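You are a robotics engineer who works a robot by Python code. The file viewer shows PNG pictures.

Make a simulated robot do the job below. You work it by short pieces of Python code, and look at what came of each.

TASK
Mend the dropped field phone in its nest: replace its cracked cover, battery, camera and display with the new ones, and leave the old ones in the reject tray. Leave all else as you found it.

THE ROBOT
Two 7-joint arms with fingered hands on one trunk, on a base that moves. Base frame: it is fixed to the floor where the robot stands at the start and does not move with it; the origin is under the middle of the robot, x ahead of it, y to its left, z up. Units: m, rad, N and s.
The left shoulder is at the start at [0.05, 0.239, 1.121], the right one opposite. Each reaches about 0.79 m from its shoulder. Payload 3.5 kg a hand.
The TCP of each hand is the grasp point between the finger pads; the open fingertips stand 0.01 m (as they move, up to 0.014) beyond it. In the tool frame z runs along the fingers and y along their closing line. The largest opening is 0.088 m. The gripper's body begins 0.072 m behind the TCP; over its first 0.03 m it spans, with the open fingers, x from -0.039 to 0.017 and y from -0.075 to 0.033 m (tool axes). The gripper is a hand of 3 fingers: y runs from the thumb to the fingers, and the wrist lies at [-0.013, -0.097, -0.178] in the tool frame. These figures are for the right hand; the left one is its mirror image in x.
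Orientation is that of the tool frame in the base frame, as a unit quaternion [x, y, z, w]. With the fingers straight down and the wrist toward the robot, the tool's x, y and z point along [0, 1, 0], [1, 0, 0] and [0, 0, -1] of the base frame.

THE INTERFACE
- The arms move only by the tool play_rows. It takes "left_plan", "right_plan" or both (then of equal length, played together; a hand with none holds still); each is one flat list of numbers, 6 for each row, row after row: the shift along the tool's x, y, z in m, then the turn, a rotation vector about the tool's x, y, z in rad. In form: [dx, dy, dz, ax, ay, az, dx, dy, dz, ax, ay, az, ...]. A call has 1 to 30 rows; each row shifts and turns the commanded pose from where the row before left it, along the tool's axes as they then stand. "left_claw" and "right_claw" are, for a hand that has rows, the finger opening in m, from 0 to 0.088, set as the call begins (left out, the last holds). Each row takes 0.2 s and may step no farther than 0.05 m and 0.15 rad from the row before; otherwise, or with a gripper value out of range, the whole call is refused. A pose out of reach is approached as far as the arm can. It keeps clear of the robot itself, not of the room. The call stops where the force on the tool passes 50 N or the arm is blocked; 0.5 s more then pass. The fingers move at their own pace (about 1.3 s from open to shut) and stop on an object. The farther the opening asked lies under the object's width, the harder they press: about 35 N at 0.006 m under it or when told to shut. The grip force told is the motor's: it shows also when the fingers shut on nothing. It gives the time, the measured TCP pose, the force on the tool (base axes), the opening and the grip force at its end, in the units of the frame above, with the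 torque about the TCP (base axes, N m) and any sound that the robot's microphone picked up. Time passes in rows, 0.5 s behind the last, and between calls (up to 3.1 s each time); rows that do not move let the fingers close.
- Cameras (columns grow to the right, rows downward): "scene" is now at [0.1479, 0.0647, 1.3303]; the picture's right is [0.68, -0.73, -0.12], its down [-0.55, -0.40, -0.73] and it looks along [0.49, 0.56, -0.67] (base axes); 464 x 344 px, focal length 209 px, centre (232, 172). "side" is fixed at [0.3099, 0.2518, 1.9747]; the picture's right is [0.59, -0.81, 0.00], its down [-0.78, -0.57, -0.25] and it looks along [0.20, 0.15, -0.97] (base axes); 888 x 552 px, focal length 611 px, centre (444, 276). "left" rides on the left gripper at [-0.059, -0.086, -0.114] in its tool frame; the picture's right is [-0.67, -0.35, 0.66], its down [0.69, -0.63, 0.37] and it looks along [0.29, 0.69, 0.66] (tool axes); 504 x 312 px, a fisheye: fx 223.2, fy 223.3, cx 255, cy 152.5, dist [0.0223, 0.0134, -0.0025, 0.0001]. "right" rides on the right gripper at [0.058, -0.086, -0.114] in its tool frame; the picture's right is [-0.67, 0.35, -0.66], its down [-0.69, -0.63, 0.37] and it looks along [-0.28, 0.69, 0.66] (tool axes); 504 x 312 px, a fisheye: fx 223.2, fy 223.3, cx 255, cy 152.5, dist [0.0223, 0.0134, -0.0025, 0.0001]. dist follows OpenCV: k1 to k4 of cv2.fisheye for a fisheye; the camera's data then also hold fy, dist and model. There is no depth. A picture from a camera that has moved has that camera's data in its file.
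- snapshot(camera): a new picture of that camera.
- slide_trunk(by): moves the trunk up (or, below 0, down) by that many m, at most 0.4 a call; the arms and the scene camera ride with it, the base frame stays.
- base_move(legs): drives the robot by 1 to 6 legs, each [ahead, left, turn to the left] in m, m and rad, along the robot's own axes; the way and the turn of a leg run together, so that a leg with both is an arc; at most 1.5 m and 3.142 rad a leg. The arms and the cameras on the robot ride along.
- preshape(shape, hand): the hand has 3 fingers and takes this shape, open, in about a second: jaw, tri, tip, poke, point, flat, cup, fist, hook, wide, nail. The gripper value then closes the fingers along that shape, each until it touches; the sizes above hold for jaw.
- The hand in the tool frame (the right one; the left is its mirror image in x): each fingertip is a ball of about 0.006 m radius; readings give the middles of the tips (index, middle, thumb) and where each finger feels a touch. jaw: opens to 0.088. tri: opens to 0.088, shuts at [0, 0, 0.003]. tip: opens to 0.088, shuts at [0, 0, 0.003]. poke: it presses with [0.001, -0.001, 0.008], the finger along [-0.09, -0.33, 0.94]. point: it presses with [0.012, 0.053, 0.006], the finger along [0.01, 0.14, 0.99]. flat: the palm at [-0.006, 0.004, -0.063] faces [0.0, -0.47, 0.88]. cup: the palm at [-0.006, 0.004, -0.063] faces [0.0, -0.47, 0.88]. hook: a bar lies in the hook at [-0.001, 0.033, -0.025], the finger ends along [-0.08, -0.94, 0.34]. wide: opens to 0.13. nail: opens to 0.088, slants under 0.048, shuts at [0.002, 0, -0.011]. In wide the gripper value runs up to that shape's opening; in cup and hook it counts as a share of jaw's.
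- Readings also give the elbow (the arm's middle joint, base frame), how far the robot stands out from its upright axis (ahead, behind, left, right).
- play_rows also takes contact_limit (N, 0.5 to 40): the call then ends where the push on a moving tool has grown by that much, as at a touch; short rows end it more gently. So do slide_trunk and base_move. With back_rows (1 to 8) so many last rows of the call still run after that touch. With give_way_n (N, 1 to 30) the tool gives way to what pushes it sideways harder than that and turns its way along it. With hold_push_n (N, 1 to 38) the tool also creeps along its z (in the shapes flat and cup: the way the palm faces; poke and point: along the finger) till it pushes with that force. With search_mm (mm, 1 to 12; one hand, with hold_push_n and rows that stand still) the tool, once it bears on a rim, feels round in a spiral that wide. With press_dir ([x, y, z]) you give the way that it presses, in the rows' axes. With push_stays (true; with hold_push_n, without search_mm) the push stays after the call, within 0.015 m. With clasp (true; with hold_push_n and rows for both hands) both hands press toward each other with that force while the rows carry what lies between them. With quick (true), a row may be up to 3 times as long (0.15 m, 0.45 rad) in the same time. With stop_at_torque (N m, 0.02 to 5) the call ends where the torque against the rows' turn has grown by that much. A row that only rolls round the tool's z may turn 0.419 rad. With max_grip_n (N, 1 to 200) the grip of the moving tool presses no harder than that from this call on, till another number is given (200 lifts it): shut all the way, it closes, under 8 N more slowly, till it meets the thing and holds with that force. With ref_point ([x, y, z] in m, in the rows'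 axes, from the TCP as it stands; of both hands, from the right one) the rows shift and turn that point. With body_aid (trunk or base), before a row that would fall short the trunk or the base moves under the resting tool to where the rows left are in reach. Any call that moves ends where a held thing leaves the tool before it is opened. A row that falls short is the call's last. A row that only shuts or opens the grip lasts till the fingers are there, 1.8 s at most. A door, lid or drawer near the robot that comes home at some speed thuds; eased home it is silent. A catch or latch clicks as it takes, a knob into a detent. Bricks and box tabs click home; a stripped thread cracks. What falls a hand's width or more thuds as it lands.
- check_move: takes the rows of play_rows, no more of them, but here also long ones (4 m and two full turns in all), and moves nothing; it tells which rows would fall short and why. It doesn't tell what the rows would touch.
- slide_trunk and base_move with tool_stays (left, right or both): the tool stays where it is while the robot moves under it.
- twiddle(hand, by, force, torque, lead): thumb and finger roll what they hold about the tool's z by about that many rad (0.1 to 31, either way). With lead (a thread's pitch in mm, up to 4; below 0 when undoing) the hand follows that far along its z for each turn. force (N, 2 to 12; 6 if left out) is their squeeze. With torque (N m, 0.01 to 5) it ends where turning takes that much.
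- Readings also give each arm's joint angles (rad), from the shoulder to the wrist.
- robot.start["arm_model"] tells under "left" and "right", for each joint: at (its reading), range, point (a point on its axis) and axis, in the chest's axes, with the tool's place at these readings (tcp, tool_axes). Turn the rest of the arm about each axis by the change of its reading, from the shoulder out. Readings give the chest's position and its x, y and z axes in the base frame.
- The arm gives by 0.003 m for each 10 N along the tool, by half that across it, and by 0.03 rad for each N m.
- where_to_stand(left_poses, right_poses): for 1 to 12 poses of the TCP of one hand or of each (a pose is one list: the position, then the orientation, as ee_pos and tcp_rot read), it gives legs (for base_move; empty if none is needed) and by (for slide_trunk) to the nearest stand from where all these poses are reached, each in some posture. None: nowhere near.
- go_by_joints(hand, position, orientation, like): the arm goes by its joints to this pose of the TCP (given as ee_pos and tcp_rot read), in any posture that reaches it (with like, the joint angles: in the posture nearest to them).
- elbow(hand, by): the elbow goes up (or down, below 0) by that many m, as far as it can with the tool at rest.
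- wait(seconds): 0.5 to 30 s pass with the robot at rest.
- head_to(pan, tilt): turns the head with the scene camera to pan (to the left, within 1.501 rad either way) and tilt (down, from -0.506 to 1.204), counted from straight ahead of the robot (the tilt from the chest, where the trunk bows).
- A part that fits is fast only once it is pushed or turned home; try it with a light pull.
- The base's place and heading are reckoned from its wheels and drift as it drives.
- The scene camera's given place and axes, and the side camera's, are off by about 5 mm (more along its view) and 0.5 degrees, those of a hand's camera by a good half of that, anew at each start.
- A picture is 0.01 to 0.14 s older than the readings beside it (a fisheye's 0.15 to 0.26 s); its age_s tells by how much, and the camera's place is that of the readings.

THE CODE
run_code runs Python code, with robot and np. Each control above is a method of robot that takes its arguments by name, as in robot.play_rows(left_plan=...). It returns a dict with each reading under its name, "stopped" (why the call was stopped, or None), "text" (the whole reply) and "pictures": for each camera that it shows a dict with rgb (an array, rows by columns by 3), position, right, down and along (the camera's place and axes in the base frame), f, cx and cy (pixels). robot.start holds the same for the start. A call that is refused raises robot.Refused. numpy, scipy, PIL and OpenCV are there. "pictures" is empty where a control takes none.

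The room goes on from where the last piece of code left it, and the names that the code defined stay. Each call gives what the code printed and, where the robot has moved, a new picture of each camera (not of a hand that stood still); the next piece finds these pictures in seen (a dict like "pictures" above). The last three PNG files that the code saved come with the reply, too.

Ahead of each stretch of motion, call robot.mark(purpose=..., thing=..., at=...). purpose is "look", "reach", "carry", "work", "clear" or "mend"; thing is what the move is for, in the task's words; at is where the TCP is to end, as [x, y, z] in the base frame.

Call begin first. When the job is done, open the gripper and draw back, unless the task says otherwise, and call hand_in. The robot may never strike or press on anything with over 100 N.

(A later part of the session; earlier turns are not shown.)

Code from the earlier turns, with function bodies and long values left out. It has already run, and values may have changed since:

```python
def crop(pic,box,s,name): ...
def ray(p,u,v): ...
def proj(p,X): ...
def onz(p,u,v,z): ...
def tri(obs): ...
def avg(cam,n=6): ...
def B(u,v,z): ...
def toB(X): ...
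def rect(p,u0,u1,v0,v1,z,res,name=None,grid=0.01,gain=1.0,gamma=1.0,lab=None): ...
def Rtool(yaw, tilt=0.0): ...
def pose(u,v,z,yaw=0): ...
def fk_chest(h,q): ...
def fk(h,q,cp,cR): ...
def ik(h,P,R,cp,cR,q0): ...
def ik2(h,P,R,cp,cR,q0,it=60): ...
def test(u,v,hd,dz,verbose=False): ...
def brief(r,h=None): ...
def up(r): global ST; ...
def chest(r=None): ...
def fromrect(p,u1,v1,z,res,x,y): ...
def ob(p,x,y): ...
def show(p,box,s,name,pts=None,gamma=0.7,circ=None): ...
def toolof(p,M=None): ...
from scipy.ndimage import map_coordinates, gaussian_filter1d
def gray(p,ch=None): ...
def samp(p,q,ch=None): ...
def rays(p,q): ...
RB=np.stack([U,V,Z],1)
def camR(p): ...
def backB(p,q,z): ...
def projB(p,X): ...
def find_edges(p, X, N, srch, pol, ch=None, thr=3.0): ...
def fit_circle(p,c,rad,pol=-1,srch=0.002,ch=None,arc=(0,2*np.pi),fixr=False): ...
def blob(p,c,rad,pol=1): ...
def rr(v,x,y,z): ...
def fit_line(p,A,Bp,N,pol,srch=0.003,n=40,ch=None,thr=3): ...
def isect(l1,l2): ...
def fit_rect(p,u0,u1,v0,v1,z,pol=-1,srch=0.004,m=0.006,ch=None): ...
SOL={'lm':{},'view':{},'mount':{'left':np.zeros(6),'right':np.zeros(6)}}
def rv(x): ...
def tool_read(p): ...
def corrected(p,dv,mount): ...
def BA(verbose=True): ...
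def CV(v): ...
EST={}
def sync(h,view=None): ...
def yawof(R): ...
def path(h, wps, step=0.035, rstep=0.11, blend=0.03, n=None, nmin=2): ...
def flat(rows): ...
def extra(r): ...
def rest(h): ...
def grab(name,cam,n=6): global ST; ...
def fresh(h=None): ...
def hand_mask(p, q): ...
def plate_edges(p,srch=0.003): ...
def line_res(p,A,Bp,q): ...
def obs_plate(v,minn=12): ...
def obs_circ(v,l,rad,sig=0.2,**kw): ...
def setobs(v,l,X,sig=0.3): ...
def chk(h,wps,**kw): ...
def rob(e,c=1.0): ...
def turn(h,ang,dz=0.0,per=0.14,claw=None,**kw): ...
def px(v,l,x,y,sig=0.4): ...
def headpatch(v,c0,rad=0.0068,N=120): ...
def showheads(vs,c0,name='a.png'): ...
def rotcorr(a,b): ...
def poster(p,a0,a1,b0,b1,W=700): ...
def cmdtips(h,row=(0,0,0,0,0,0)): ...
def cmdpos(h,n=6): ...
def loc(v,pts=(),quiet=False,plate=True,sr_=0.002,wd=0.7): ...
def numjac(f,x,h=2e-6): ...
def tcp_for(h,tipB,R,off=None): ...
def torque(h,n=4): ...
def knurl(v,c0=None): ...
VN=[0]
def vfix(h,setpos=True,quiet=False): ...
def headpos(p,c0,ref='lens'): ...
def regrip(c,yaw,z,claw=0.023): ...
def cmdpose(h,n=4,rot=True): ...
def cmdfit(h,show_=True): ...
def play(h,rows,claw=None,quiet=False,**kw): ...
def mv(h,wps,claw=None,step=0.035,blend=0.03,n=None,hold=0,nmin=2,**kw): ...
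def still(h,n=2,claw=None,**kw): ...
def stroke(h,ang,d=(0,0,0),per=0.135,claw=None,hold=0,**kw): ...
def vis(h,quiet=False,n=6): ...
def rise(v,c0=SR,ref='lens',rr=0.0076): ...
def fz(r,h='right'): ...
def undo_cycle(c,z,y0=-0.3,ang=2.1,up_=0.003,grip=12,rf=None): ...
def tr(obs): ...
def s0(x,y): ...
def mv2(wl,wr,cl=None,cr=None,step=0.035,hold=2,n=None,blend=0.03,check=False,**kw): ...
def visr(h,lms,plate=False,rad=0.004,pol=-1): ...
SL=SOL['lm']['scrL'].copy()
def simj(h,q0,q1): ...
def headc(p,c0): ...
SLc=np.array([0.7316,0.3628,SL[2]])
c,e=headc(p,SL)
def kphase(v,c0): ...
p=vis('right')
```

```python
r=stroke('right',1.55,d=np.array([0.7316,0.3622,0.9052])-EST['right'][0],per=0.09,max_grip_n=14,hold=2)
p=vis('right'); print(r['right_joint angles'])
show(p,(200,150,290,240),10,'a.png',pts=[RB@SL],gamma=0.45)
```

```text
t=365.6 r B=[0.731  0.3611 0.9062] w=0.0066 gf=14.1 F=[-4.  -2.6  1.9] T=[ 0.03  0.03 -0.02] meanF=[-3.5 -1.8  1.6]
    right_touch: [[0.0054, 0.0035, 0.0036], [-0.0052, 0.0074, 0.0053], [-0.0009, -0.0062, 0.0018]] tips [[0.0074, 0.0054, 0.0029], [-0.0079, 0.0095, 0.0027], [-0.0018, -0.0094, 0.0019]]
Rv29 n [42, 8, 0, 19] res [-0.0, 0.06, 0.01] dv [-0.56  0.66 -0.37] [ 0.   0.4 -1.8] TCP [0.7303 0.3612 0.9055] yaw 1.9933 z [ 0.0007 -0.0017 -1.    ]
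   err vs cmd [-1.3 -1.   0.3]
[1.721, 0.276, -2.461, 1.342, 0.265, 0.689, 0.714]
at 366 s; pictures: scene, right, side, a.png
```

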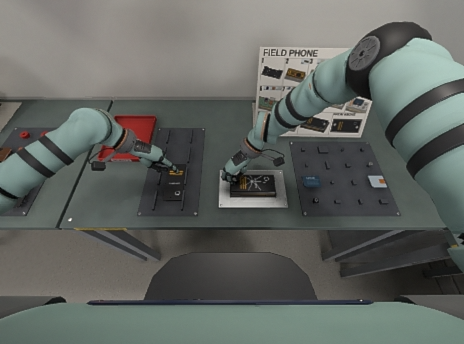

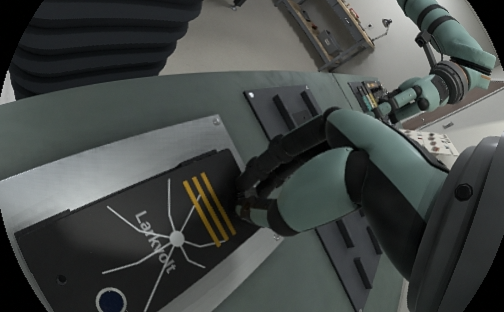

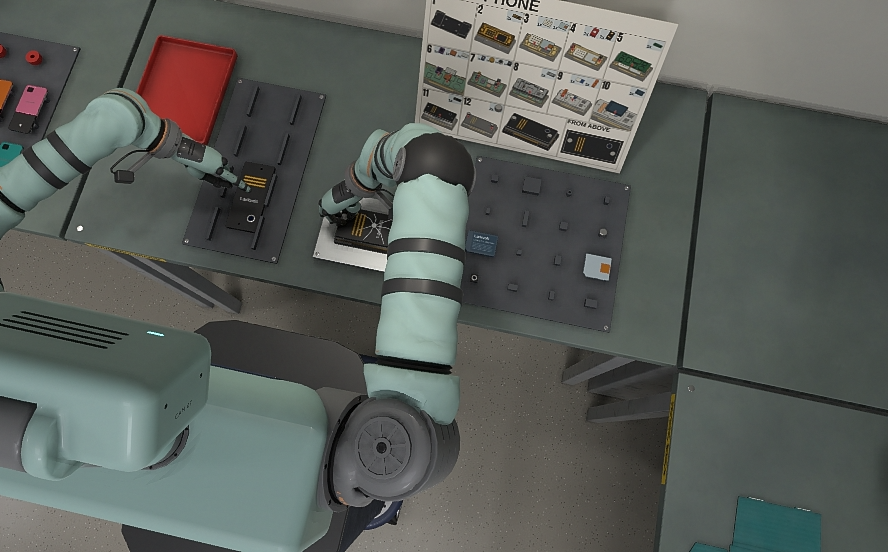

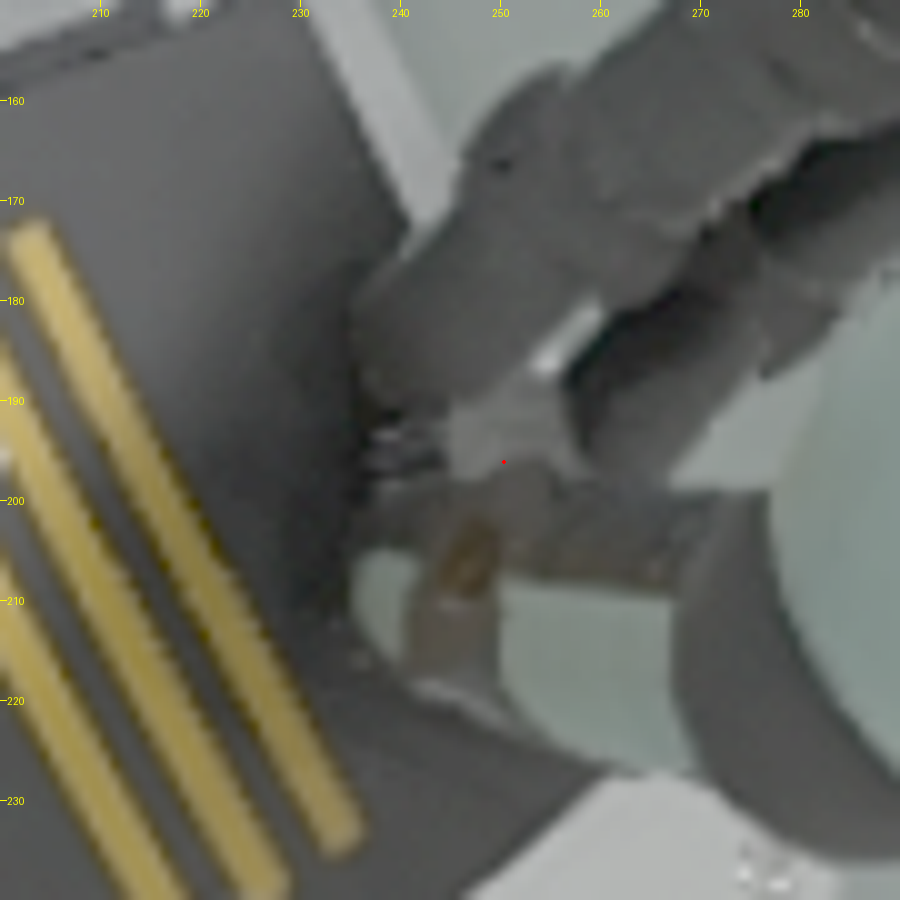

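```python
from PIL import Image
for c in ['side','right','scene']:
    r=robot.snapshot(camera=c); Image.fromarray(r['pictures'][c]['rgb']).save(c+'_now.png')
```

```text
at 366 s; pictures: side_now.png, right_now.png, scene_now.png
```

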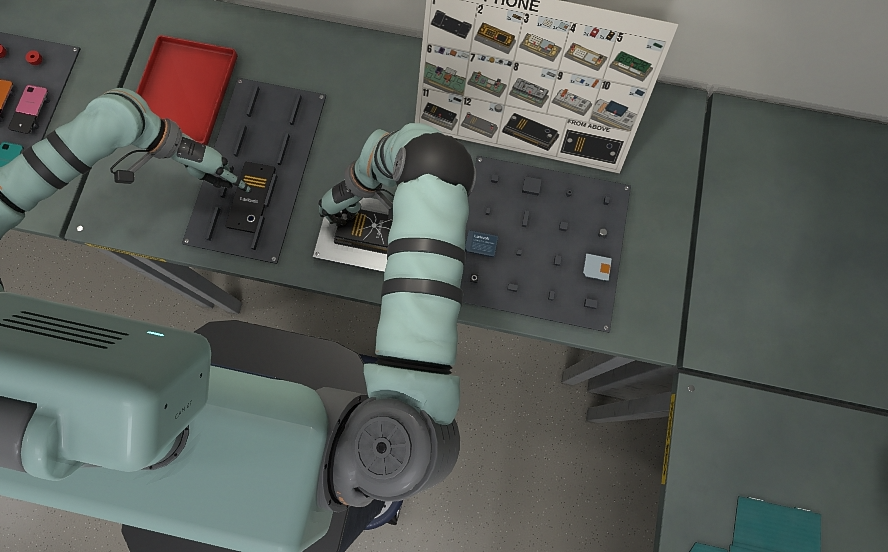

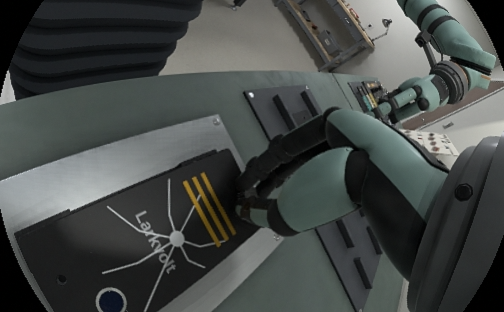

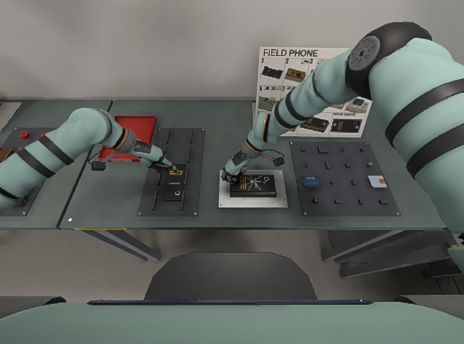

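```python
robot.mark(purpose='work',thing='left thumb screw',at=list(map(float,B(SLc[0],SLc[1],0.9055))))
print(SLc)
chk('right',[((SLc[0],SLc[1]+0.0004,0.9058),Rtool(-0.4))],step=0.045)
print({k:v for k,v in SOL['lm'].items()})
```

```text
[0.7316 0.3628 0.9036]
every row is in reach
right fingertips at the last pose, as now bent (base frame): [[0.524, 0.637, 0.902], [0.529, 0.623, 0.902], [0.509, 0.629, 0.903]]
{'LFL': array([0.9937, 0.6569, 0.8558]), 'LFR': array([0.9928, 0.4837, 0.8558]), 'LNL': array([0.6398, 0.6596, 0.8558]), 'LNR': array([0.6387, 0.4856, 0.8558]), 'PFL': array([0.7953, 0.4114, 0.8625]), 'PFR': array([0.7939, 0.1924, 0.8625]), 'PNL': array([0.6558, 0.4121, 0.8625]), 'PNR': array([0.6544, 0.193 , 0.8625]), 'RFL': array([0.9208, 0.1377, 0.8558]), 'RFR': array([ 0.9191, -0.1565,  0.8558]), 'RNL': array([0.6365, 0.1397, 0.8558]), 'RNR': array([ 0.6347, -0.154 ,  0.8558]), 'crack': array([0.7294, 0.3057, 0.8959]), 'lens': array([0.7387, 0.2581, 0.896 ]), 'scrL': array([0.7315, 0.3623, 0.9036]), 'scrR': array([0.7188, 0.2432, 0.9036]), 'stud': array([0.6237, 0.874 , 0.8497]), 'e1': array([0.6979, 0.2799, 0.8959]), 'e2': array([0.7249, 0.2629, 0.8959]), 'scrR2': array([0.7188, 0.2432, 0.9033]), 'DFL': array([ 0.7618, -0.0947,  0.8792]), 'DFR': array([ 0.7617, -0.141 ,  0.8792]), 'h1': array([ 0.812 , -0.1194,  0.8685]), 'h2': array([ 0.8827, -0.0457,  0.8685])}
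at 366 s; pictures: scene, side
```

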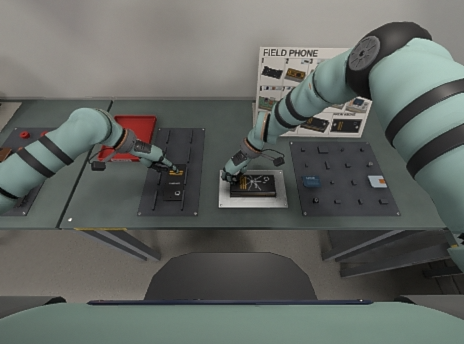

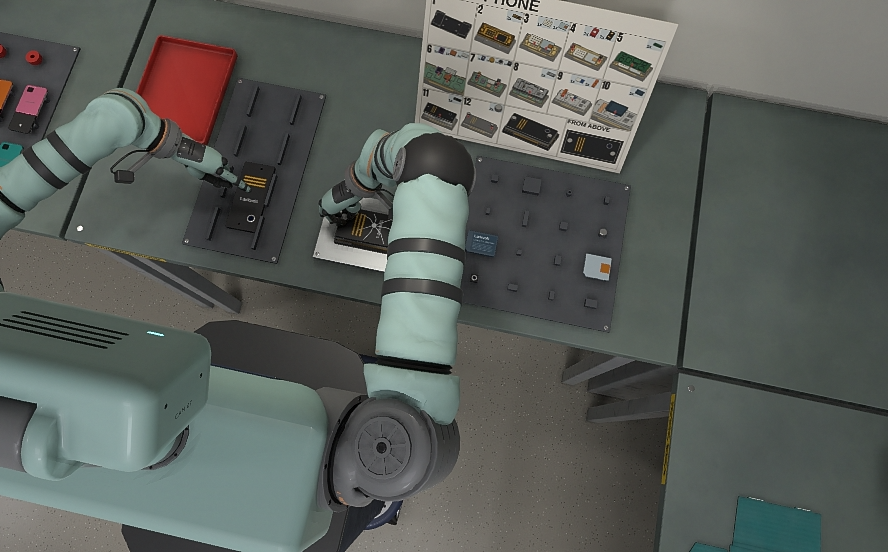

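```python
RISE=[]
def riseL(v):
    p=CV(v); c0=np.array([0.7316,0.3628,0.9036]); d=toB(p['position'])-c0; a0=np.arctan2(d[1],d[0]); k=-d[:2]/d[2]
    c,rad,e,n=fit_circle(p,c0+np.r_[k*(RISE[-1]*1e-3 if RISE else 0),0],0.0068,srch=0.002,fixr=True,arc=(a0-1.7,a0+1.7))
    c2,r2,e2,_=fit_circle(p,SOL['lm']['crack'],0.004,pol=-1,srch=0.0015,fixr=False)
    dd=(c-c0)[:2]-(c2-SOL['lm']['crack'])[:2]
    rr=dd@k/(k@k)*1e3; RISE.append(float(np.clip(rr,0,4)))
    print(v,'rise %.2f side %.2f'%(rr,np.cross(k/np.linalg.norm(k),dd)*1e3),'ref shift',np.round((c2-SOL['lm']['crack'])[:2]*1e3,2),'r2 %.4f e %.2f %.2f'%(r2,e,e2))
r=undo_cycle(SLc,0.9055,y0=-0.35,ang=2.15,up_=0.001,rf=riseL)
print(r['right_joint angles'])
v='Rv%d'%VN[0]; show(CV(v),(190,140,330,250),6,'a.png')
```

```text
t=368.4 r B=[0.7305 0.3609 0.9061] w=0.0241 gf=0.1 F=[-0.7  0.6  1. ] T=[-0.01  0.01  0.06] meanF=[-0.7 -0.2  1.1]
t=373.7 r B=[0.7319 0.361  0.9055] w=0.0221 gf=0.0 F=[-0.1  0.4 -0.2] T=[-0.03  0.   -0.03] meanF=[ 0.2  0.1 -0.4]
Rv30 n [37, 17, 15, 50] res [-0.02, 0.03, -0.03, -0.01] dv [ 0.34 -0.32 -0.18] [-0.  -0.9 -1.8] TCP [0.7325 0.3617 0.9053] yaw -0.3505 z [ 0.0022 -0.0053 -0.9999]
   err vs cmd [ 0.9 -1.5 -0.7]
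numpy/_core/fromnumeric.py:3860: RuntimeWarning: Mean of empty slice.
  return _methods._mean(a, axis=axis, dtype=dtype,
numpy/_core/_methods.py:144: RuntimeWarning: invalid value encountered in scalar divide
  ret = ret.dtype.type(ret / rcount)
Rv30 rise 1.55 side -0.13 ref shift [0. 0.] r2 0.0040 e 0.22 nan
t=374.8 r B=[0.7323 0.3636 0.9066] w=0.0064 gf=4.8 F=[-1.1 -0.9 -0.8] T=[-0.01  0.01  0.02] meanF=[ 0.4 -0.   0.5]
    right_touch: [[0.0041, 0.0051, 0.0042], [-0.0045, 0.0062, 0.0027], [0.0006, -0.0078, 0.0038]] tips [[0.0069, 0.0077, 0.0043], [-0.0076, 0.0101, 0.0037], [0.0, -0.0111, 0.0031]]
t=379.5 r B=[0.7315 0.3612 0.9077] w=0.0056 gf=12.4 F=[-1.6 -3.9 -0.9] T=[ 0.02 -0.01 -0.01] meanF=[-1.3 -3.8 -0.8]
    right_touch: [[0.0038, 0.0041, 0.0033], [-0.0049, 0.0061, 0.0052], [-0.0001, -0.0066, 0.0022]] tips [[0.0072, 0.0057, 0.0029], [-0.0075, 0.0087, 0.0033], [0.0011, -0.0102, 0.0015]]
[1.73, 0.325, -2.436, 1.445, 0.463, 0.51, 0.747]
at 380 s; pictures: scene, right, side, a.png
```

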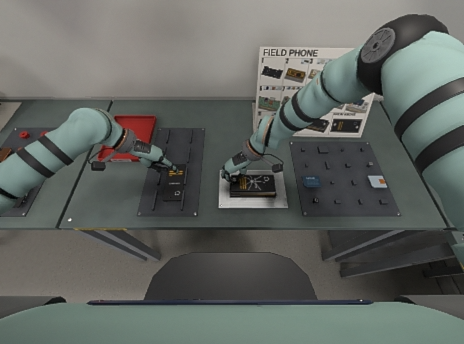

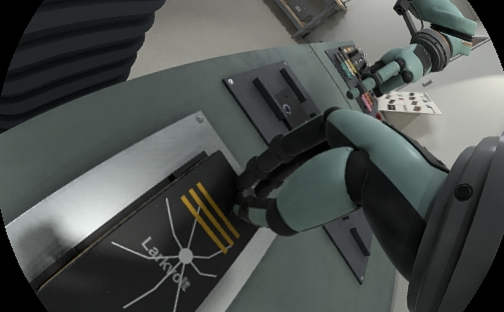

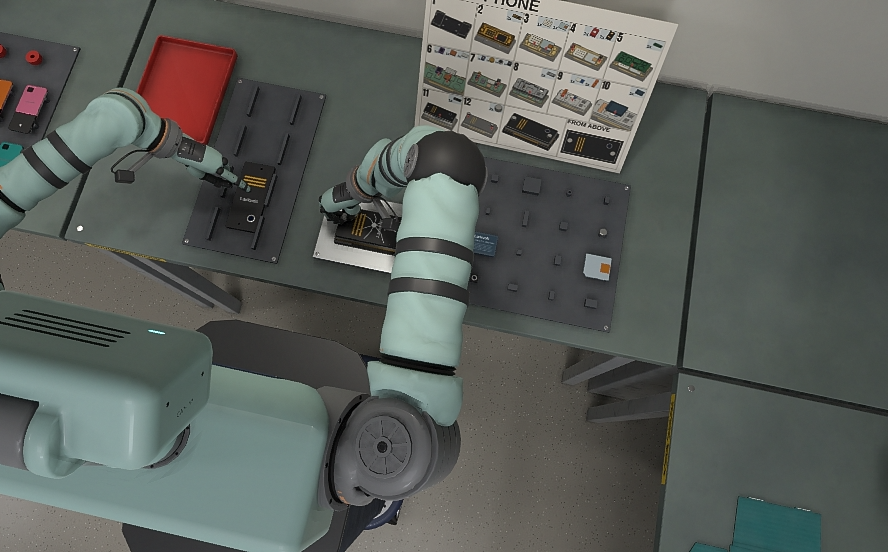

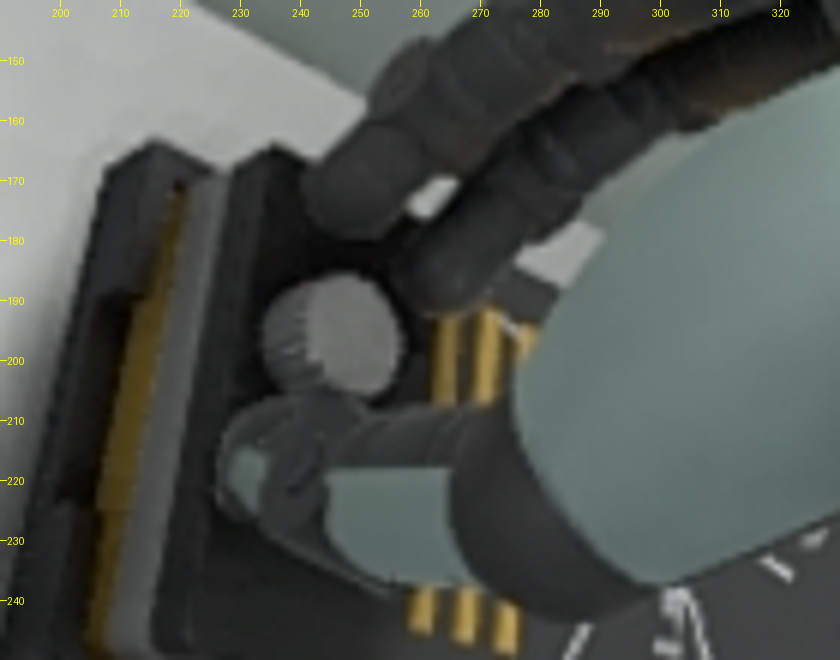

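```python
for y in (-0.6,-0.9,-1.2):
    print(y); chk('right',[((SLc[0],SLc[1],0.9058),Rtool(0.6)),((SLc[0],SLc[1],0.9058),Rtool(y))],step=0.045)
print([ (j['range']) for j in robot.start['arm_model']['right']['joints']] if 'joints' in robot.start['arm_model']['right'] else robot.start['arm_model']['right'])
```

```text
-0.6
every row is in reach
right fingertips at the last pose, as now bent (base frame): [[0.525, 0.637, 0.903], [0.526, 0.621, 0.903], [0.508, 0.634, 0.904]]
-0.9
every row is in reach
right fingertips at the last pose, as now bent (base frame): [[0.527, 0.634, 0.903], [0.522, 0.62, 0.903], [0.51, 0.636, 0.904]]
-1.2
right hand would fall short: row 29 (row 29: the arm would meet the robot's body; short by 0.0 m and 0.07 rad; the last pose is in reach with the trunk moved by 0.05 m; with body_aid the robot looks for a place from which the rows are in reach)
right fingertips at the last pose, as now bent (base frame): [[0.527, 0.632, 0.903], [0.519, 0.619, 0.903], [0.512, 0.639, 0.904]]
{'at': [2.15042, 0.75276, -1.3926, 2.14222, -2.35131, 1.87361, -1.86454], 'range': [[-1.15192, 2.96706], [-0.40143, 2.56563], [-2.56563, 2.56563], [0.03491, 2.51327], [-2.86234, 2.86234], [-2.86234, 2.86234], [-3.00197, 3.00197]], 'point': [[0.0375, -0.1748, 0.0006], [0.0541, -0.2331, 0.03], [0.1219, -0.2578, 0.0843], [0.2879, -0.2877, 0.2141], [0.2933, -0.192, 0.2089], [0.2572, -0.0065, 0.1633], [0.2975, -0.0064, 0.1257]], 'axis': [[-0.0004, -0.9558, 0.294], [0.5495, -0.2459, -0.7985], [0.7511, -0.2731, 0.601], [-0.6056, 0.0772, 0.792], [-0.1853, 0.9543, -0.2347], [-0.1998, 0.2525, -0.9467], [0.7313, 0.0021, -0.6821]], 'slides': [False, False, False, False, False, False, False], 'tcp': [0.3835, 0.0066, 0.005], 'tool_axes': [[-0.0009, 1.0, 0.0022], [0.9848, 0.0005, 0.1735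], [0.1735, 0.0023, -0.9848]]}
at 380 s; pictures: scene, side
```

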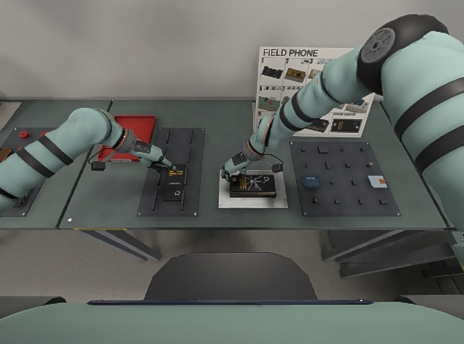

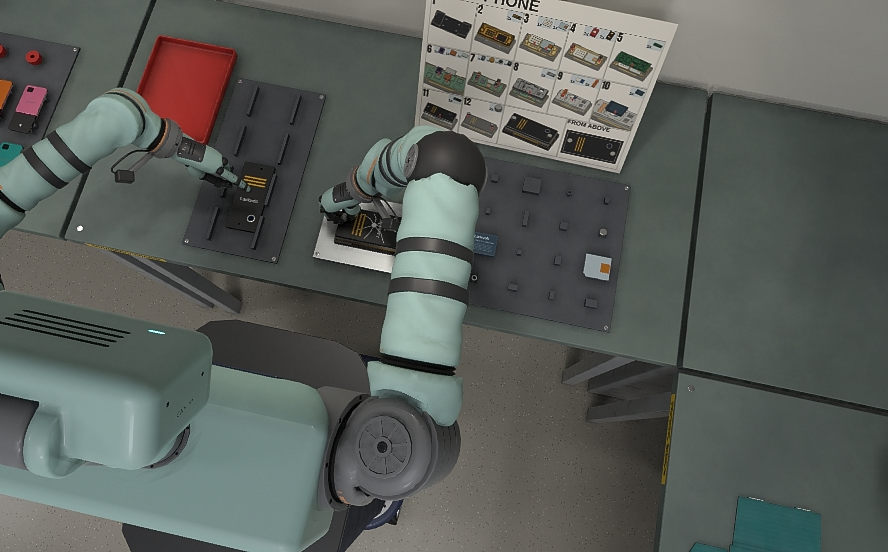

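```python
def riseL(v):
    p=CV(v); c0=np.array([0.7316,0.3628,0.9036]); d=toB(p['position'])-c0; a0=np.arctan2(d[1],d[0]); k=-d[:2]/d[2]
    c,rad,e,n=fit_circle(p,c0+np.r_[k*(RISE[-1]*1e-3 if RISE else 0),0],0.0068,srch=0.002,fixr=True,arc=(a0-1.7,a0+1.7))
    dd=(c-c0)[:2]
    rr=dd@k/(k@k)*1e3; RISE.append(float(np.clip(rr,0,4)))
    print(v,'rise %.2f side %.2f'%(rr,np.cross(k/np.linalg.norm(k),dd)*1e3),'k',k,'e %.2f'%e)
def cyc(c,z,y0,ang,dend=(0,0,0),grip=12,rf=None,per=0.12,op=0.022):
    still('right',1,claw=op,quiet=True); cmdfit('right',False)
    mv('right',((c[0],c[1]+0.0008,z+0.0003),Rtool(y0)),step=0.045,hold=2,quiet=True)
    p=vis('right'); 
    if rf: rf(p['name'])
    cmdfit('right',False)
    e=np.array([c[0],c[1],z])-toB(p['tp'])
    mv('right',(EST['right'][0]+e*(np.abs(e)>0.0006)*0.7,None),n=1,hold=2,claw=0.0,max_grip_n=7)
    cmdfit('right',False); d=np.array([c[0],c[1],z])+dend-EST['right'][0]
    r=stroke('right',ang,d=d,per=per,max_grip_n=grip,hold=2)
    return r
TURN=4.45
for k in range(2):
    r=cyc(SLc,0.9057,-0.7,2.5,dend=(0,-0.0012,0.0003),rf=riseL); TURN+=2.5
    print(r['right_joint angles'],TURN)
    if r['stopped']: break
v='Rv%d'%VN[0]; show(CV(v),(190,140,330,250),6,'a.png')
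```

```text
t=381.2 r B=[0.7316 0.3629 0.9055] w=0.0215 gf=0.0 F=[ 0.1  0.1 -0.2] T=[0.   0.01 0.02] meanF=[-0.5 -0.8  0.1]
t=386.7 r B=[0.7307 0.3609 0.9075] w=0.0221 gf=0.1 F=[-1.  -0.8  0.6] T=[-0.01  0.    0.01] meanF=[ 0.7 -0.4  0.1]
Rv31 n [44, 24, 1, 49] res [-0.01, 0.02, 0.01, -0.0] dv [ 0.74  0.12 -0.81] [-0.1  0.3  0.7] TCP [0.7326 0.3623 0.9067] yaw -0.7002 z [-0.0006 -0.0016 -0.9999]
   err vs cmd [ 1.  -1.3  0.7]
Rv31 rise 1.02 side 0.43 k [ 0.2183 -0.8761] e 0.20
t=388.3 r B=[0.7313 0.3639 0.9072] w=0.0087 gf=7.4 F=[ 0.8 -0.4  0.2] T=[0.03 0.01 0.  ] meanF=[ 1.1 -0.7 -0.1]
    right_touch: [[0.0043, 0.0058, 0.003], [-0.005, 0.0062, 0.0031], [-0.0004, -0.0063, 0.0027]] tips [[0.0073, 0.0075, 0.0029], [-0.0078, 0.0092, 0.0025], [0.0005, -0.0108, 0.0016]]
t=393.2 r B=[0.7303 0.3596 0.9073] w=0.0087 gf=11.7 F=[-0.   0.4  2.1] T=[ 0.01  0.01 -0.02] meanF=[-0.4 -0.   2.5]
    right_touch: [[0.0046, 0.0049, 0.0025], [-0.0054, 0.0056, 0.005], [-0.001, -0.0055, 0.0013]] tips [[0.008, 0.0077, 0.0028], [-0.0075, 0.0083, 0.0025], [-0.0007, -0.0095, 0.0012]]
[1.744, 0.316, -2.459, 1.449, 0.51, 0.522, 0.707] 6.95
t=394.4 r B=[0.7323 0.3608 0.9054] w=0.0214 gf=0.0 F=[ 0.9 -0.4  0.7] T=[-0.   -0.01  0.01] meanF=[-0.5  0.3  1.4]
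t=400.7 r B=[0.7313 0.3655 0.9053] w=0.0215 gf=0.1 F=[-0.7 -1.  -0.6] T=[-0.01 -0.02  0.04] meanF=[-0.1  0.2 -0.1]
Rv32 n [45, 24, 1, 49] res [-0.0, 0.0, 0.07, -0.02] dv [ 0.34 -1.23  0.73] [0.  0.2 0.7] TCP [0.7318 0.3637 0.9063] yaw -0.6991 z [-0.0067 -0.0029 -1.    ]
   err vs cmd [0.2 0.1 0.3]
Rv32 rise 1.67 side 0.57 k [ 0.2207 -0.8928] e 0.14
t=402.2 r B=[0.7311 0.3646 0.9054] w=0.0062 gf=5.5 F=[-0.3  0.3 -0.2] T=[-0.   -0.01  0.02] meanF=[-0.2 -0.2  0.6]
    right_touch: [[0.0042, 0.006, 0.0027], [-0.0044, 0.0065, 0.0039], [0.0, -0.0061, 0.003]] tips [[0.0064, 0.0097, 0.0027], [-0.0068, 0.01, 0.0034], [0.0, -0.0109, 0.0034]]
t=407.4 r B=[0.7308 0.3593 0.9073] w=0.0076 gf=8.8 F=[-1.3  0.7  1. ] T=[ 0.07 -0.02  0.01] meanF=[-0.3  1.3  0. ]
    right_touch: [[0.0053, 0.0058, 0.0023], [-0.004, 0.0065, 0.0048], [-0.0009, -0.0054, 0.0021]] tips [[0.0068, 0.0078, 0.0026], [-0.0077, 0.0101, 0.0032], [-0.002, -0.0093, 0.0027]]
[1.749, 0.311, -2.473, 1.457, 0.555, 0.522, 0.672] 9.45
at 407 s; pictures: scene, side, a.png
```

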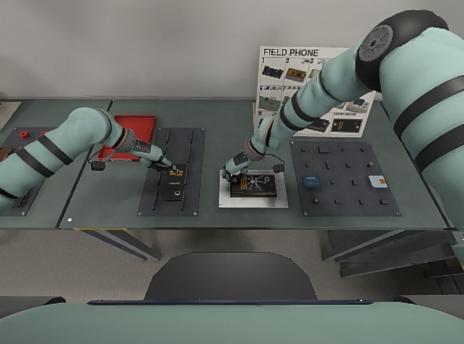

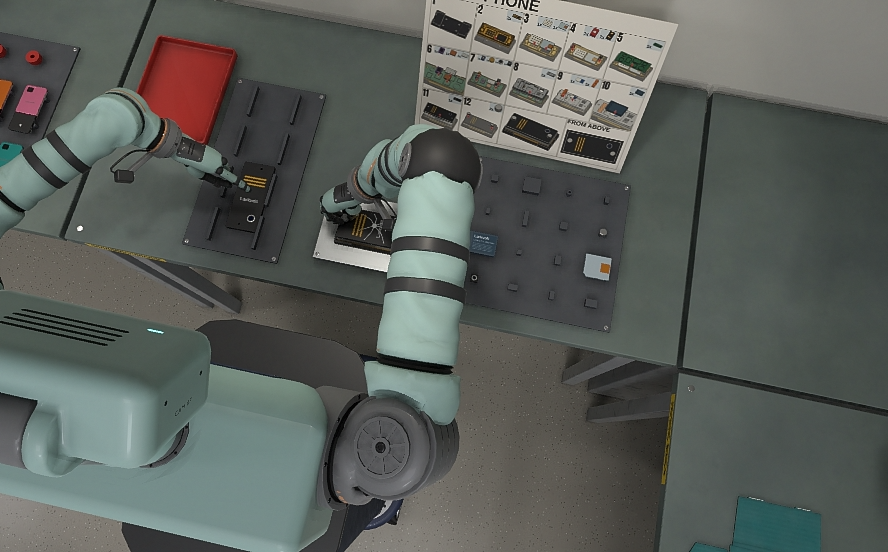

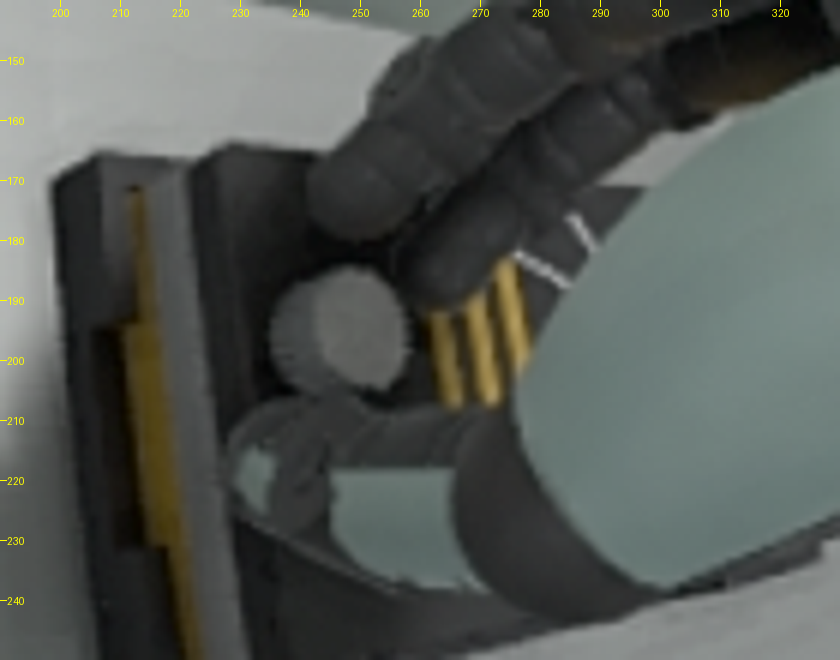

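```python
for k in range(3):
    r=cyc(SLc,0.9059+0.0002*k,-0.7,2.5,dend=(0,-0.0008,0.0004),rf=riseL); TURN+=2.5
    print(r['right_joint angles'],TURN)
    if r['stopped'] or r['right_grip_width']<0.003: break
v='Rv%d'%VN[0]; show(CV(v),(190,140,330,250),6,'a.png')
```

```text
t=408.6 r B=[0.7308 0.359  0.9076] w=0.0215 gf=0.1 F=[0.7 0.5 0. ] T=[-0.03  0.01  0.04] meanF=[-0.1  0.6 -0. ]
t=414.1 r B=[0.7316 0.3637 0.9055] w=0.0225 gf=0.1 F=[ 0.2 -0.1  0.3] T=[0.01 0.01 0.  ] meanF=[-0.1  0.3 -0.2]
Rv33 n [45, 24, 1, 49] res [0.01, -0.02, -0.19, -0.0] dv [ 0.58 -0.15  0.34] [0.1 0.2 1.8] TCP [0.7323 0.3637 0.9063] yaw -0.6972 z [-0.0039 -0.0036 -1.    ]
   err vs cmd [0.7 0.1 0.1]
Rv33 rise 2.44 side -0.03 k [ 0.2214 -0.8943] e 0.19
t=415.7 r B=[0.7307 0.3635 0.9051] w=0.0066 gf=5.0 F=[1.4 1.  0.2] T=[ 0.02 -0.02  0.02] meanF=[0.9 0.4 0.1]
    right_touch: [[0.0045, 0.0045, 0.0036], [-0.0052, 0.0072, 0.0034], [-0.0009, -0.0052, 0.0012]] tips [[0.0083, 0.0065, 0.0031], [-0.0071, 0.0095, 0.0025], [-0.0005, -0.0112, 0.002]]
t=420.6 r B=[0.7296 0.3624 0.905 ] w=0.0041 gf=12.6 F=[-1.7 -1.5  0. ] T=[-0.01  0.02  0.02] meanF=[-2.8 -1.2  0.2]
    right_touch: [[0.0041, 0.0033, 0.003], [-0.0063, 0.007, 0.0039], [-0.0009, -0.0069, 0.0031]] tips [[0.0072, 0.0041, 0.0028], [-0.0079, 0.0091, 0.0032], [0.0004, -0.0101, 0.0032]]
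[1.747, 0.29, -2.484, 1.435, 0.543, 0.545, 0.681] 11.95
t=421.8 r B=[0.7309 0.3625 0.9057] w=0.0212 gf=0.0 F=[0.5 0.2 0.1] T=[ 0.04 -0.01  0.04] meanF=[-1.2 -0.9  0. ]
t=427.3 r B=[0.7329 0.3618 0.9056] w=0.0212 gf=0.0 F=[-0.4 -0.4  0.2] T=[ 0.01 -0.05  0.01] meanF=[ 0.2 -0.2  0.3]
Rv34 n [44, 24, 1, 49] res [0.02, -0.03, 0.17, -0.0] dv [-0.63  0.6   0.61] [0.5 0.3 0.2] TCP [0.7326 0.3624 0.9065] yaw -0.7017 z [-0.003   0.0024 -0.9999]
   err vs cmd [ 1.  -1.2  0.1]
Rv34 rise 1.88 side 0.29 k [ 0.2141 -0.872 ] e 0.17
t=428.9 r B=[0.7306 0.3634 0.906 ] w=0.0062 gf=6.9 F=[-1.   1.8 -0.5] T=[ 0.02 -0.01  0.01] meanF=[-1.2  1.  -0.2]
    right_touch: [[0.0049, 0.0058, 0.0026], [-0.0042, 0.0067, 0.0026], [0.0004, -0.0063, 0.0028]] tips [[0.0072, 0.0099, 0.0037], [-0.0071, 0.009, 0.0028], [0.0002, -0.0095, 0.0036]]
t=433.8 r B=[0.732  0.3614 0.9059] w=0.0058 gf=11.9 F=[-0.2 -2.3 -0.7] T=[-0.03 -0.01 -0.01] meanF=[-0.5 -2.2 -0.2]
    right_touch: [[0.0051, 0.0049, 0.0032], [-0.0043, 0.0067, 0.0049], [0.0, -0.0069, 0.0034]] tips [[0.0084, 0.0093, 0.0034], [-0.0071, 0.009, 0.0028], [0.0002, -0.0095, 0.0036]]
[1.745, 0.314, -2.459, 1.449, 0.51, 0.524, 0.71] 14.45
t=435.0 r B=[0.732  0.3628 0.9074] w=0.0219 gf=0.0 F=[ 0.8 -0.4  0.6] T=[ 0.01 -0.01 -0.01] meanF=[ 0.1 -1.2 -0.7]
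t=440.5 r B=[0.7297 0.3642 0.9053] w=0.0214 gf=0.1 F=[-0.2  0.6  0. ] T=[-0.01  0.02  0.  ] meanF=[0.1 0.2 0.1]
Rv35 n [45, 24, 1, 49] res [0.01, -0.0, 0.51, -0.01] dv [ 0.79 -0.11  0.07] [ 0.5 -0.3 -1.6] TCP [0.7315 0.3637 0.9053] yaw -0.7013 z [-0.0048 -0.0046 -1.    ]
   err vs cmd [-0.1  0.1 -1.3]
Rv35 rise 2.00 side 0.26 k [ 0.2257 -0.9045] e 0.17
t=442.0 r B=[0.7306 0.3644 0.906 ] w=0.0069 gf=4.9 F=[0.3 0.3 0.3] T=[0.01 0.01 0.01] meanF=[ 0.2 -0.1  0.3]
    right_touch: [[0.0046, 0.0051, 0.003], [-0.0047, 0.006, 0.004], [-0.0001, -0.0058, 0.0029]] tips [[0.0076, 0.0084, 0.0028], [-0.0083, 0.0093, 0.0042], [0.0004, -0.0106, 0.0023]]
t=447.2 r B=[0.7317 0.3613 0.9075] w=0.0055 gf=8.5 F=[-1.4 -0.5 -0.5] T=[0.04 0.02 0.  ] meanF=[-0.6 -0.9 -1.6]
    right_touch: [[0.0045, 0.0052, 0.0023], [-0.0043, 0.0064, 0.0046], [-0.0001, -0.0054, 0.0016]] tips [[0.0076, 0.0084, 0.0028], [-0.0085, 0.008, 0.0024], [0.0003, -0.0099, 0.002]]
[1.74, 0.311, -2.463, 1.442, 0.511, 0.529, 0.705] 16.95
at 447 s; pictures: scene, side, a.png
```

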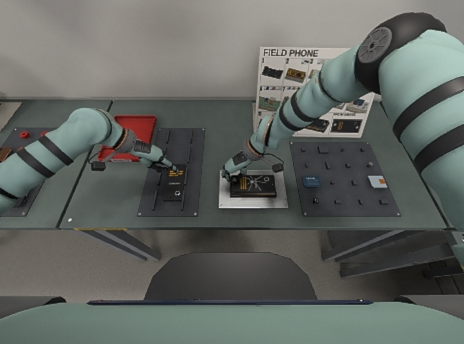

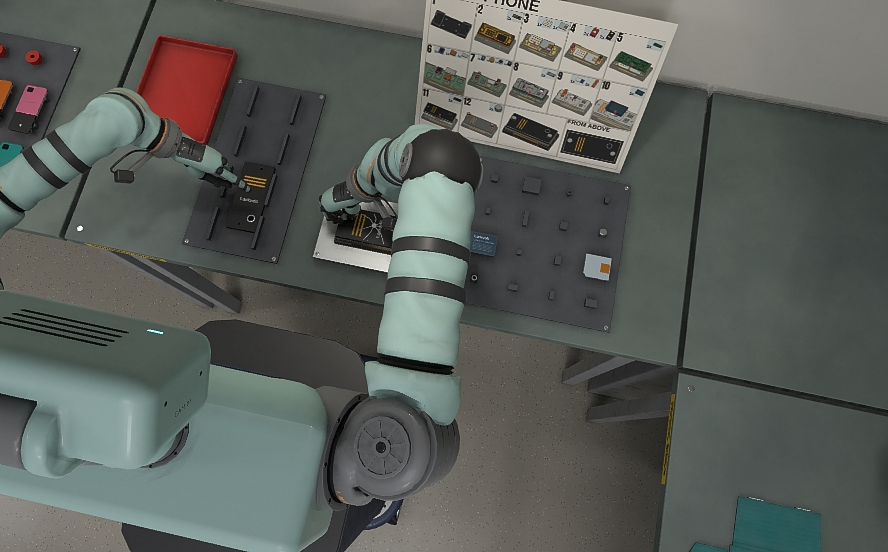

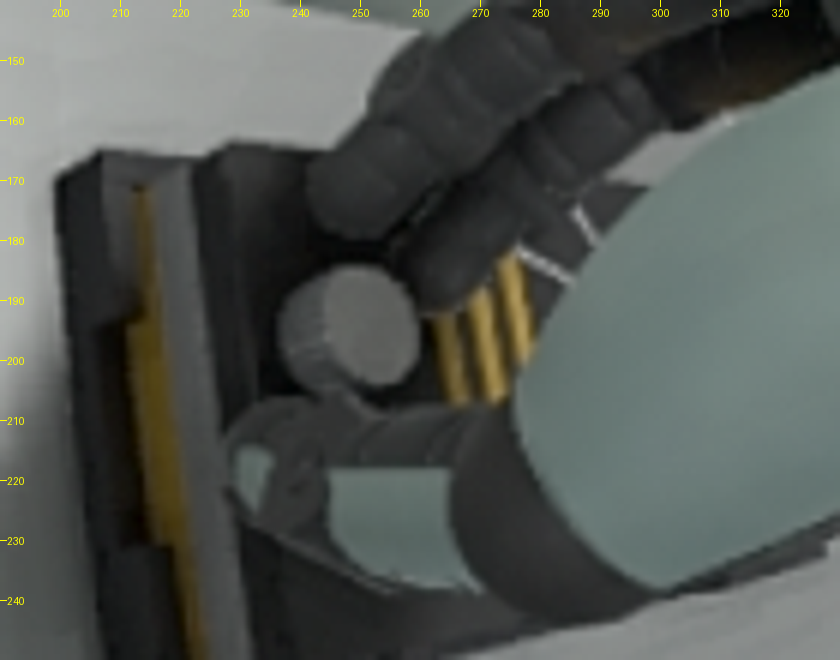

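```python
for k in range(3):
    r=cyc(SLc,0.9066+0.0003*k,-0.7,2.5,dend=(0,-0.0008,0.0004),rf=riseL); TURN+=2.5
    print(r['right_joint angles'],TURN)
    if r['stopped'] or r['right_grip_width']<0.003: break
v='Rv%d'%VN[0]; show(CV(v),(190,140,330,250),6,'a.png')
```

```text
t=448.4 r B=[0.7317 0.3613 0.9078] w=0.0213 gf=0.0 F=[-0.7 -1.2  0.7] T=[ 0.02 -0.02  0.02] meanF=[-0.3 -0.2 -0.1]
t=454.2 r B=[0.7313 0.3645 0.9057] w=0.0214 gf=0.1 F=[ 0.1  0.6 -1. ] T=[ 0.01 -0.    0.  ] meanF=[-0.   0.   0.4]
Rv36 n [44, 24, 1, 49] res [-0.01, 0.04, 0.02, -0.01] dv [-0.05 -0.1  -0.67] [0.3 0.3 0.5] TCP [0.7322 0.3636 0.9063] yaw -0.6966 z [-0.     -0.0035 -1.    ]
   err vs cmd [ 0.6  0.  -0.6]
Rv36 rise 2.58 side 0.18 k [ 0.2263 -0.894 ] e 0.17
t=455.7 r B=[0.7318 0.3635 0.9068] w=0.0053 gf=5.1 F=[-0.5  1.  -0.1] T=[-0.01  0.01 -0.02] meanF=[ 0.  -0.2  0.8]
    right_touch: [[0.0045, 0.0062, 0.0045], [-0.0049, 0.0058, 0.0029], [0.0007, -0.0062, 0.0027]] tips [[0.0075, 0.0077, 0.0041], [-0.0076, 0.0086, 0.0029], [-0.0011, -0.0106, 0.0032]]
t=460.6 r B=[0.7332 0.362  0.9073] w=0.0042 gf=11.7 F=[-0.1 -0.7  0. ] T=[ 0.02 -0.01 -0.05] meanF=[-1.2 -0.5  0.7]
    right_touch: [[0.0052, 0.0053, 0.0041], [-0.0048, 0.0065, 0.0063], [0.0004, -0.0059, 0.0029]] tips [[0.0078, 0.0078, 0.004], [-0.0076, 0.0086, 0.0029], [0.0002, -0.0098, 0.0028]]
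[1.744, 0.311, -2.466, 1.445, 0.525, 0.529, 0.698] 19.45
t=461.8 r B=[0.7332 0.3623 0.9068] w=0.0230 gf=0.0 F=[ 0.6  0.2 -0.7] T=[-0.    0.02  0.03] meanF=[-0.6 -0.   0.3]
t=467.3 r B=[0.7318 0.3639 0.9064] w=0.0233 gf=0.0 F=[-0.5  0.4 -0.1] T=[ 0.02  0.   -0.01] meanF=[ 0.4 -0.2 -0.1]
Rv37 n [44, 24, 1, 49] res [0.02, -0.0, 0.24, 0.01] dv [ 0.38  0.18 -0.38] [0.3 0.6 1.1] TCP [0.7327 0.3639 0.9068] yaw -0.7002 z [-0.0039 -0.0034 -1.    ]
   err vs cmd [ 1.1  0.3 -0.4]
Rv37 rise 2.89 side 0.21 k [ 0.214  -0.8923] e 0.13
t=468.4 r B=[0.7312 0.3633 0.9064] w=0.0081 gf=4.7 F=[ 0.7 -1.6  0.3] T=[-0.   -0.01  0.  ] meanF=[ 0.3 -0.4  0.4]
    right_touch: [[0.0047, 0.0057, 0.0049], [-0.0054, 0.0052, 0.0039], [0.0001, -0.0066, 0.0035]] tips [[0.0084, 0.0089, 0.0032], [-0.0074, 0.0092, 0.0043], [-0.0001, -0.0139, 0.0026]]
t=473.6 r B=[0.7317 0.3618 0.9076] w=0.0079 gf=8.0 F=[-1.6 -1.4  0.1] T=[-0.03 -0.05  0.  ] meanF=[-1.5 -0.   0.3]
    right_touch: [[0.005, 0.0064, 0.003], [-0.0043, 0.0067, 0.0052], [0.0003, -0.0065, 0.0016]] tips [[0.0067, 0.0083, 0.0036], [-0.0072, 0.0097, 0.0031], [0.0, -0.0104, 0.0024]]
[1.751, 0.305, -2.475, 1.447, 0.539, 0.534, 0.684] 21.95
t=474.9 r B=[0.732  0.3619 0.9079] w=0.0215 gf=0.1 F=[0.5 0.6 1. ] T=[-0.02 -0.01  0.01] meanF=[-0.8  0.  -0.2]
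t=480.4 r B=[0.7324 0.3655 0.9069] w=0.0220 gf=0.0 F=[-0.5 -0.1  0.4] T=[-0.01  0.04  0.01] meanF=[0.2 0.1 0.2]
Rv38 n [44, 24, 1, 49] res [0.01, 0.02, 0.2, -0.06] dv [ 0.71 -0.68 -1.08] [ 0.6 -0.4 -0.1] TCP [0.7328 0.3641 0.9063] yaw -0.6999 z [-0.0035 -0.0013 -1.    ]
   err vs cmd [ 1.2  0.5 -1.2]
Rv38 rise 3.29 side 0.42 k [ 0.2138 -0.8942] e 0.27
t=481.5 r B=[0.7314 0.3641 0.907 ] w=0.0081 gf=6.7 F=[ 0.3  0.7 -0.2] T=[-0.01  0.    0.01] meanF=[ 0.4 -0.3  0.6]
    right_touch: [[0.0056, 0.0054, 0.0032], [-0.0041, 0.0058, 0.0031], [0.0, -0.0068, 0.0018]] tips [[0.0078, 0.0073, 0.0031], [-0.0067, 0.009, 0.0029], [0.0002, -0.0123, 0.0016]]
t=486.4 r B=[0.7309 0.3627 0.908 ] w=0.0056 gf=12.1 F=[ 0.3 -1.1  0.8] T=[-0.03 -0.03  0.01] meanF=[-0.2 -0.7  0.1]
    right_touch: [[0.0056, 0.0052, 0.0031], [-0.0047, 0.0064, 0.0044], [-0.0007, -0.0056, 0.0019]] tips [[0.0077, 0.007, 0.0028], [-0.0066, 0.0083, 0.0031], [-0.0019, -0.0098, 0.0014]]
[1.756, 0.302, -2.477, 1.452, 0.557, 0.531, 0.672] 24.45
at 486 s; pictures: scene, side, a.png
```

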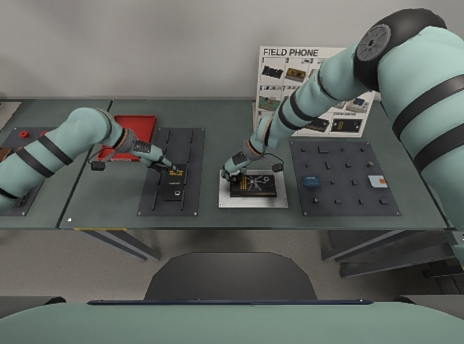

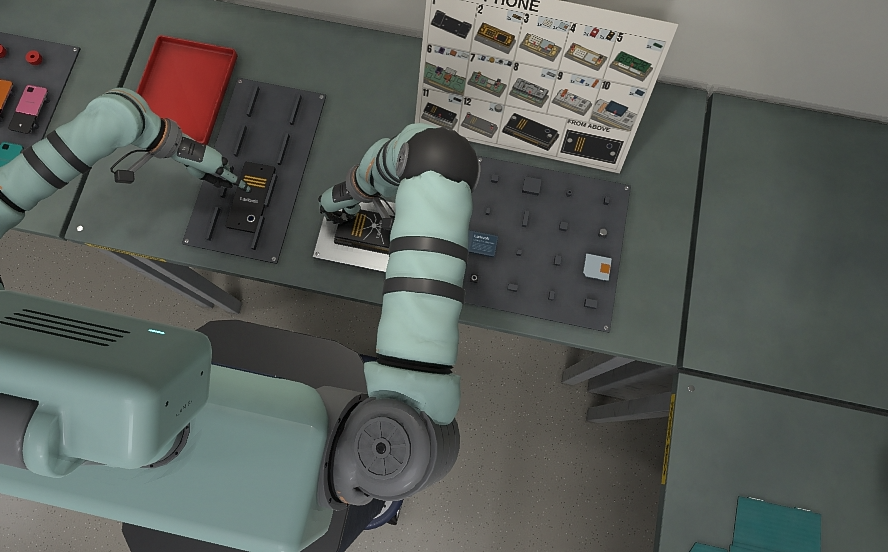

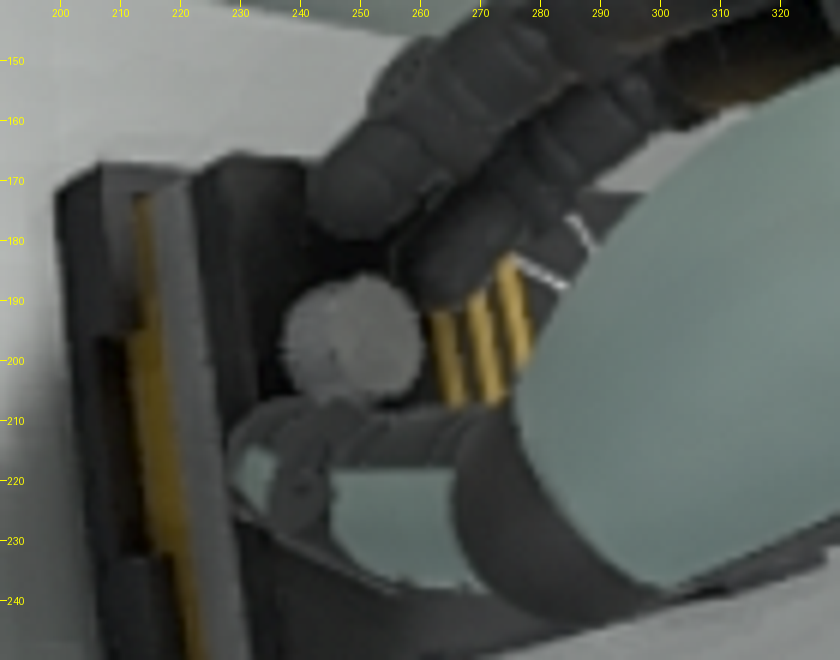

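```python
p0=vis('right'); cmdfit('right')
robot.mark(purpose='carry',thing='left thumb screw',at=list(map(float,B(SLc[0],SLc[1],0.911))))
mv('right',(EST['right'][0]+[0,0,0.0035],None),n=2,hold=3)
p1=vis('right')
def feat(p):
    c,r_,e,n=fit_circle(p,SOL['lm']['lens'],0.0076,srch=0.002,fixr=True); 
    c2,r2,e2,n2=fit_circle(p,SOL['lm']['crack'],0.0035,srch=0.002,fixr=False,pol=-1)
    return c,c2,r2,e,e2
print(feat(p0)); print(feat(p1))
a=rect(p0,0.68,0.77,0.28,0.39,0.896,0.0002,None,gamma=0.7); b=rect(p1,0.68,0.77,0.28,0.39,0.896,0.0002,None,gamma=0.7)
I=Image.new('RGB',(a.width*2,a.height)); I.paste(a,(0,0)); I.paste(b,(a.width,0)); I.save('a.png')
```

```text
Rv39 n [40, 7, 0, 24] res [-0.01, -0.03, -0.0] dv [-0.1   0.09  0.76] [-1.3  0.2 -5. ] TCP [0.7311 0.3627 0.9086] yaw 1.7978 z [ 0.0014  0.     -1.0001]
   err vs cmd [-0.5  0.7  1. ]
 cmd right [0.7321 0.3618 0.9075] yaw 1.7985 z [-0.0001 -0.0006 -1.    ] rms 0.27
t=487.5 r B=[0.7308 0.364  0.9128] w=0.0063 gf=12.2 F=[-0.1 -0.1  0.1] T=[-0.03  0.01  0.01] meanF=[0.3 0.2 0.1]
    right_touch: [[0.0053, 0.0047, 0.0028], [-0.0039, 0.007, 0.0041], [0.0001, -0.0063, 0.0024]] tips [[0.0077, 0.007, 0.0028], [-0.007, 0.008, 0.0033], [0.0009, -0.0094, 0.0021]]
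Rv40 n [40, 7, 0, 24] res [-0.02, 0.02, -0.01] dv [ 0.42 -0.24 -0.49] [-0.1 -0.2  0.3] TCP [0.7307 0.3635 0.9114] yaw 1.7991 z [ 0.0011 -0.0001 -1.    ]
   err vs cmd [-1.4  1.7  0.4]
(array([0.7387, 0.2581, 0.896 ]), array([0.7296, 0.306 , 0.8959]), np.float64(0.004423206031960158), np.float64(nan), np.float64(0.060313222371923166))
(array([0.7387, 0.2581, 0.896 ]), array([0.7293, 0.3059, 0.8959]), np.float64(0.004424977107005062), np.float64(nan), np.float64(0.033723211900048115))
at 488 s; pictures: scene, side, a.png
```

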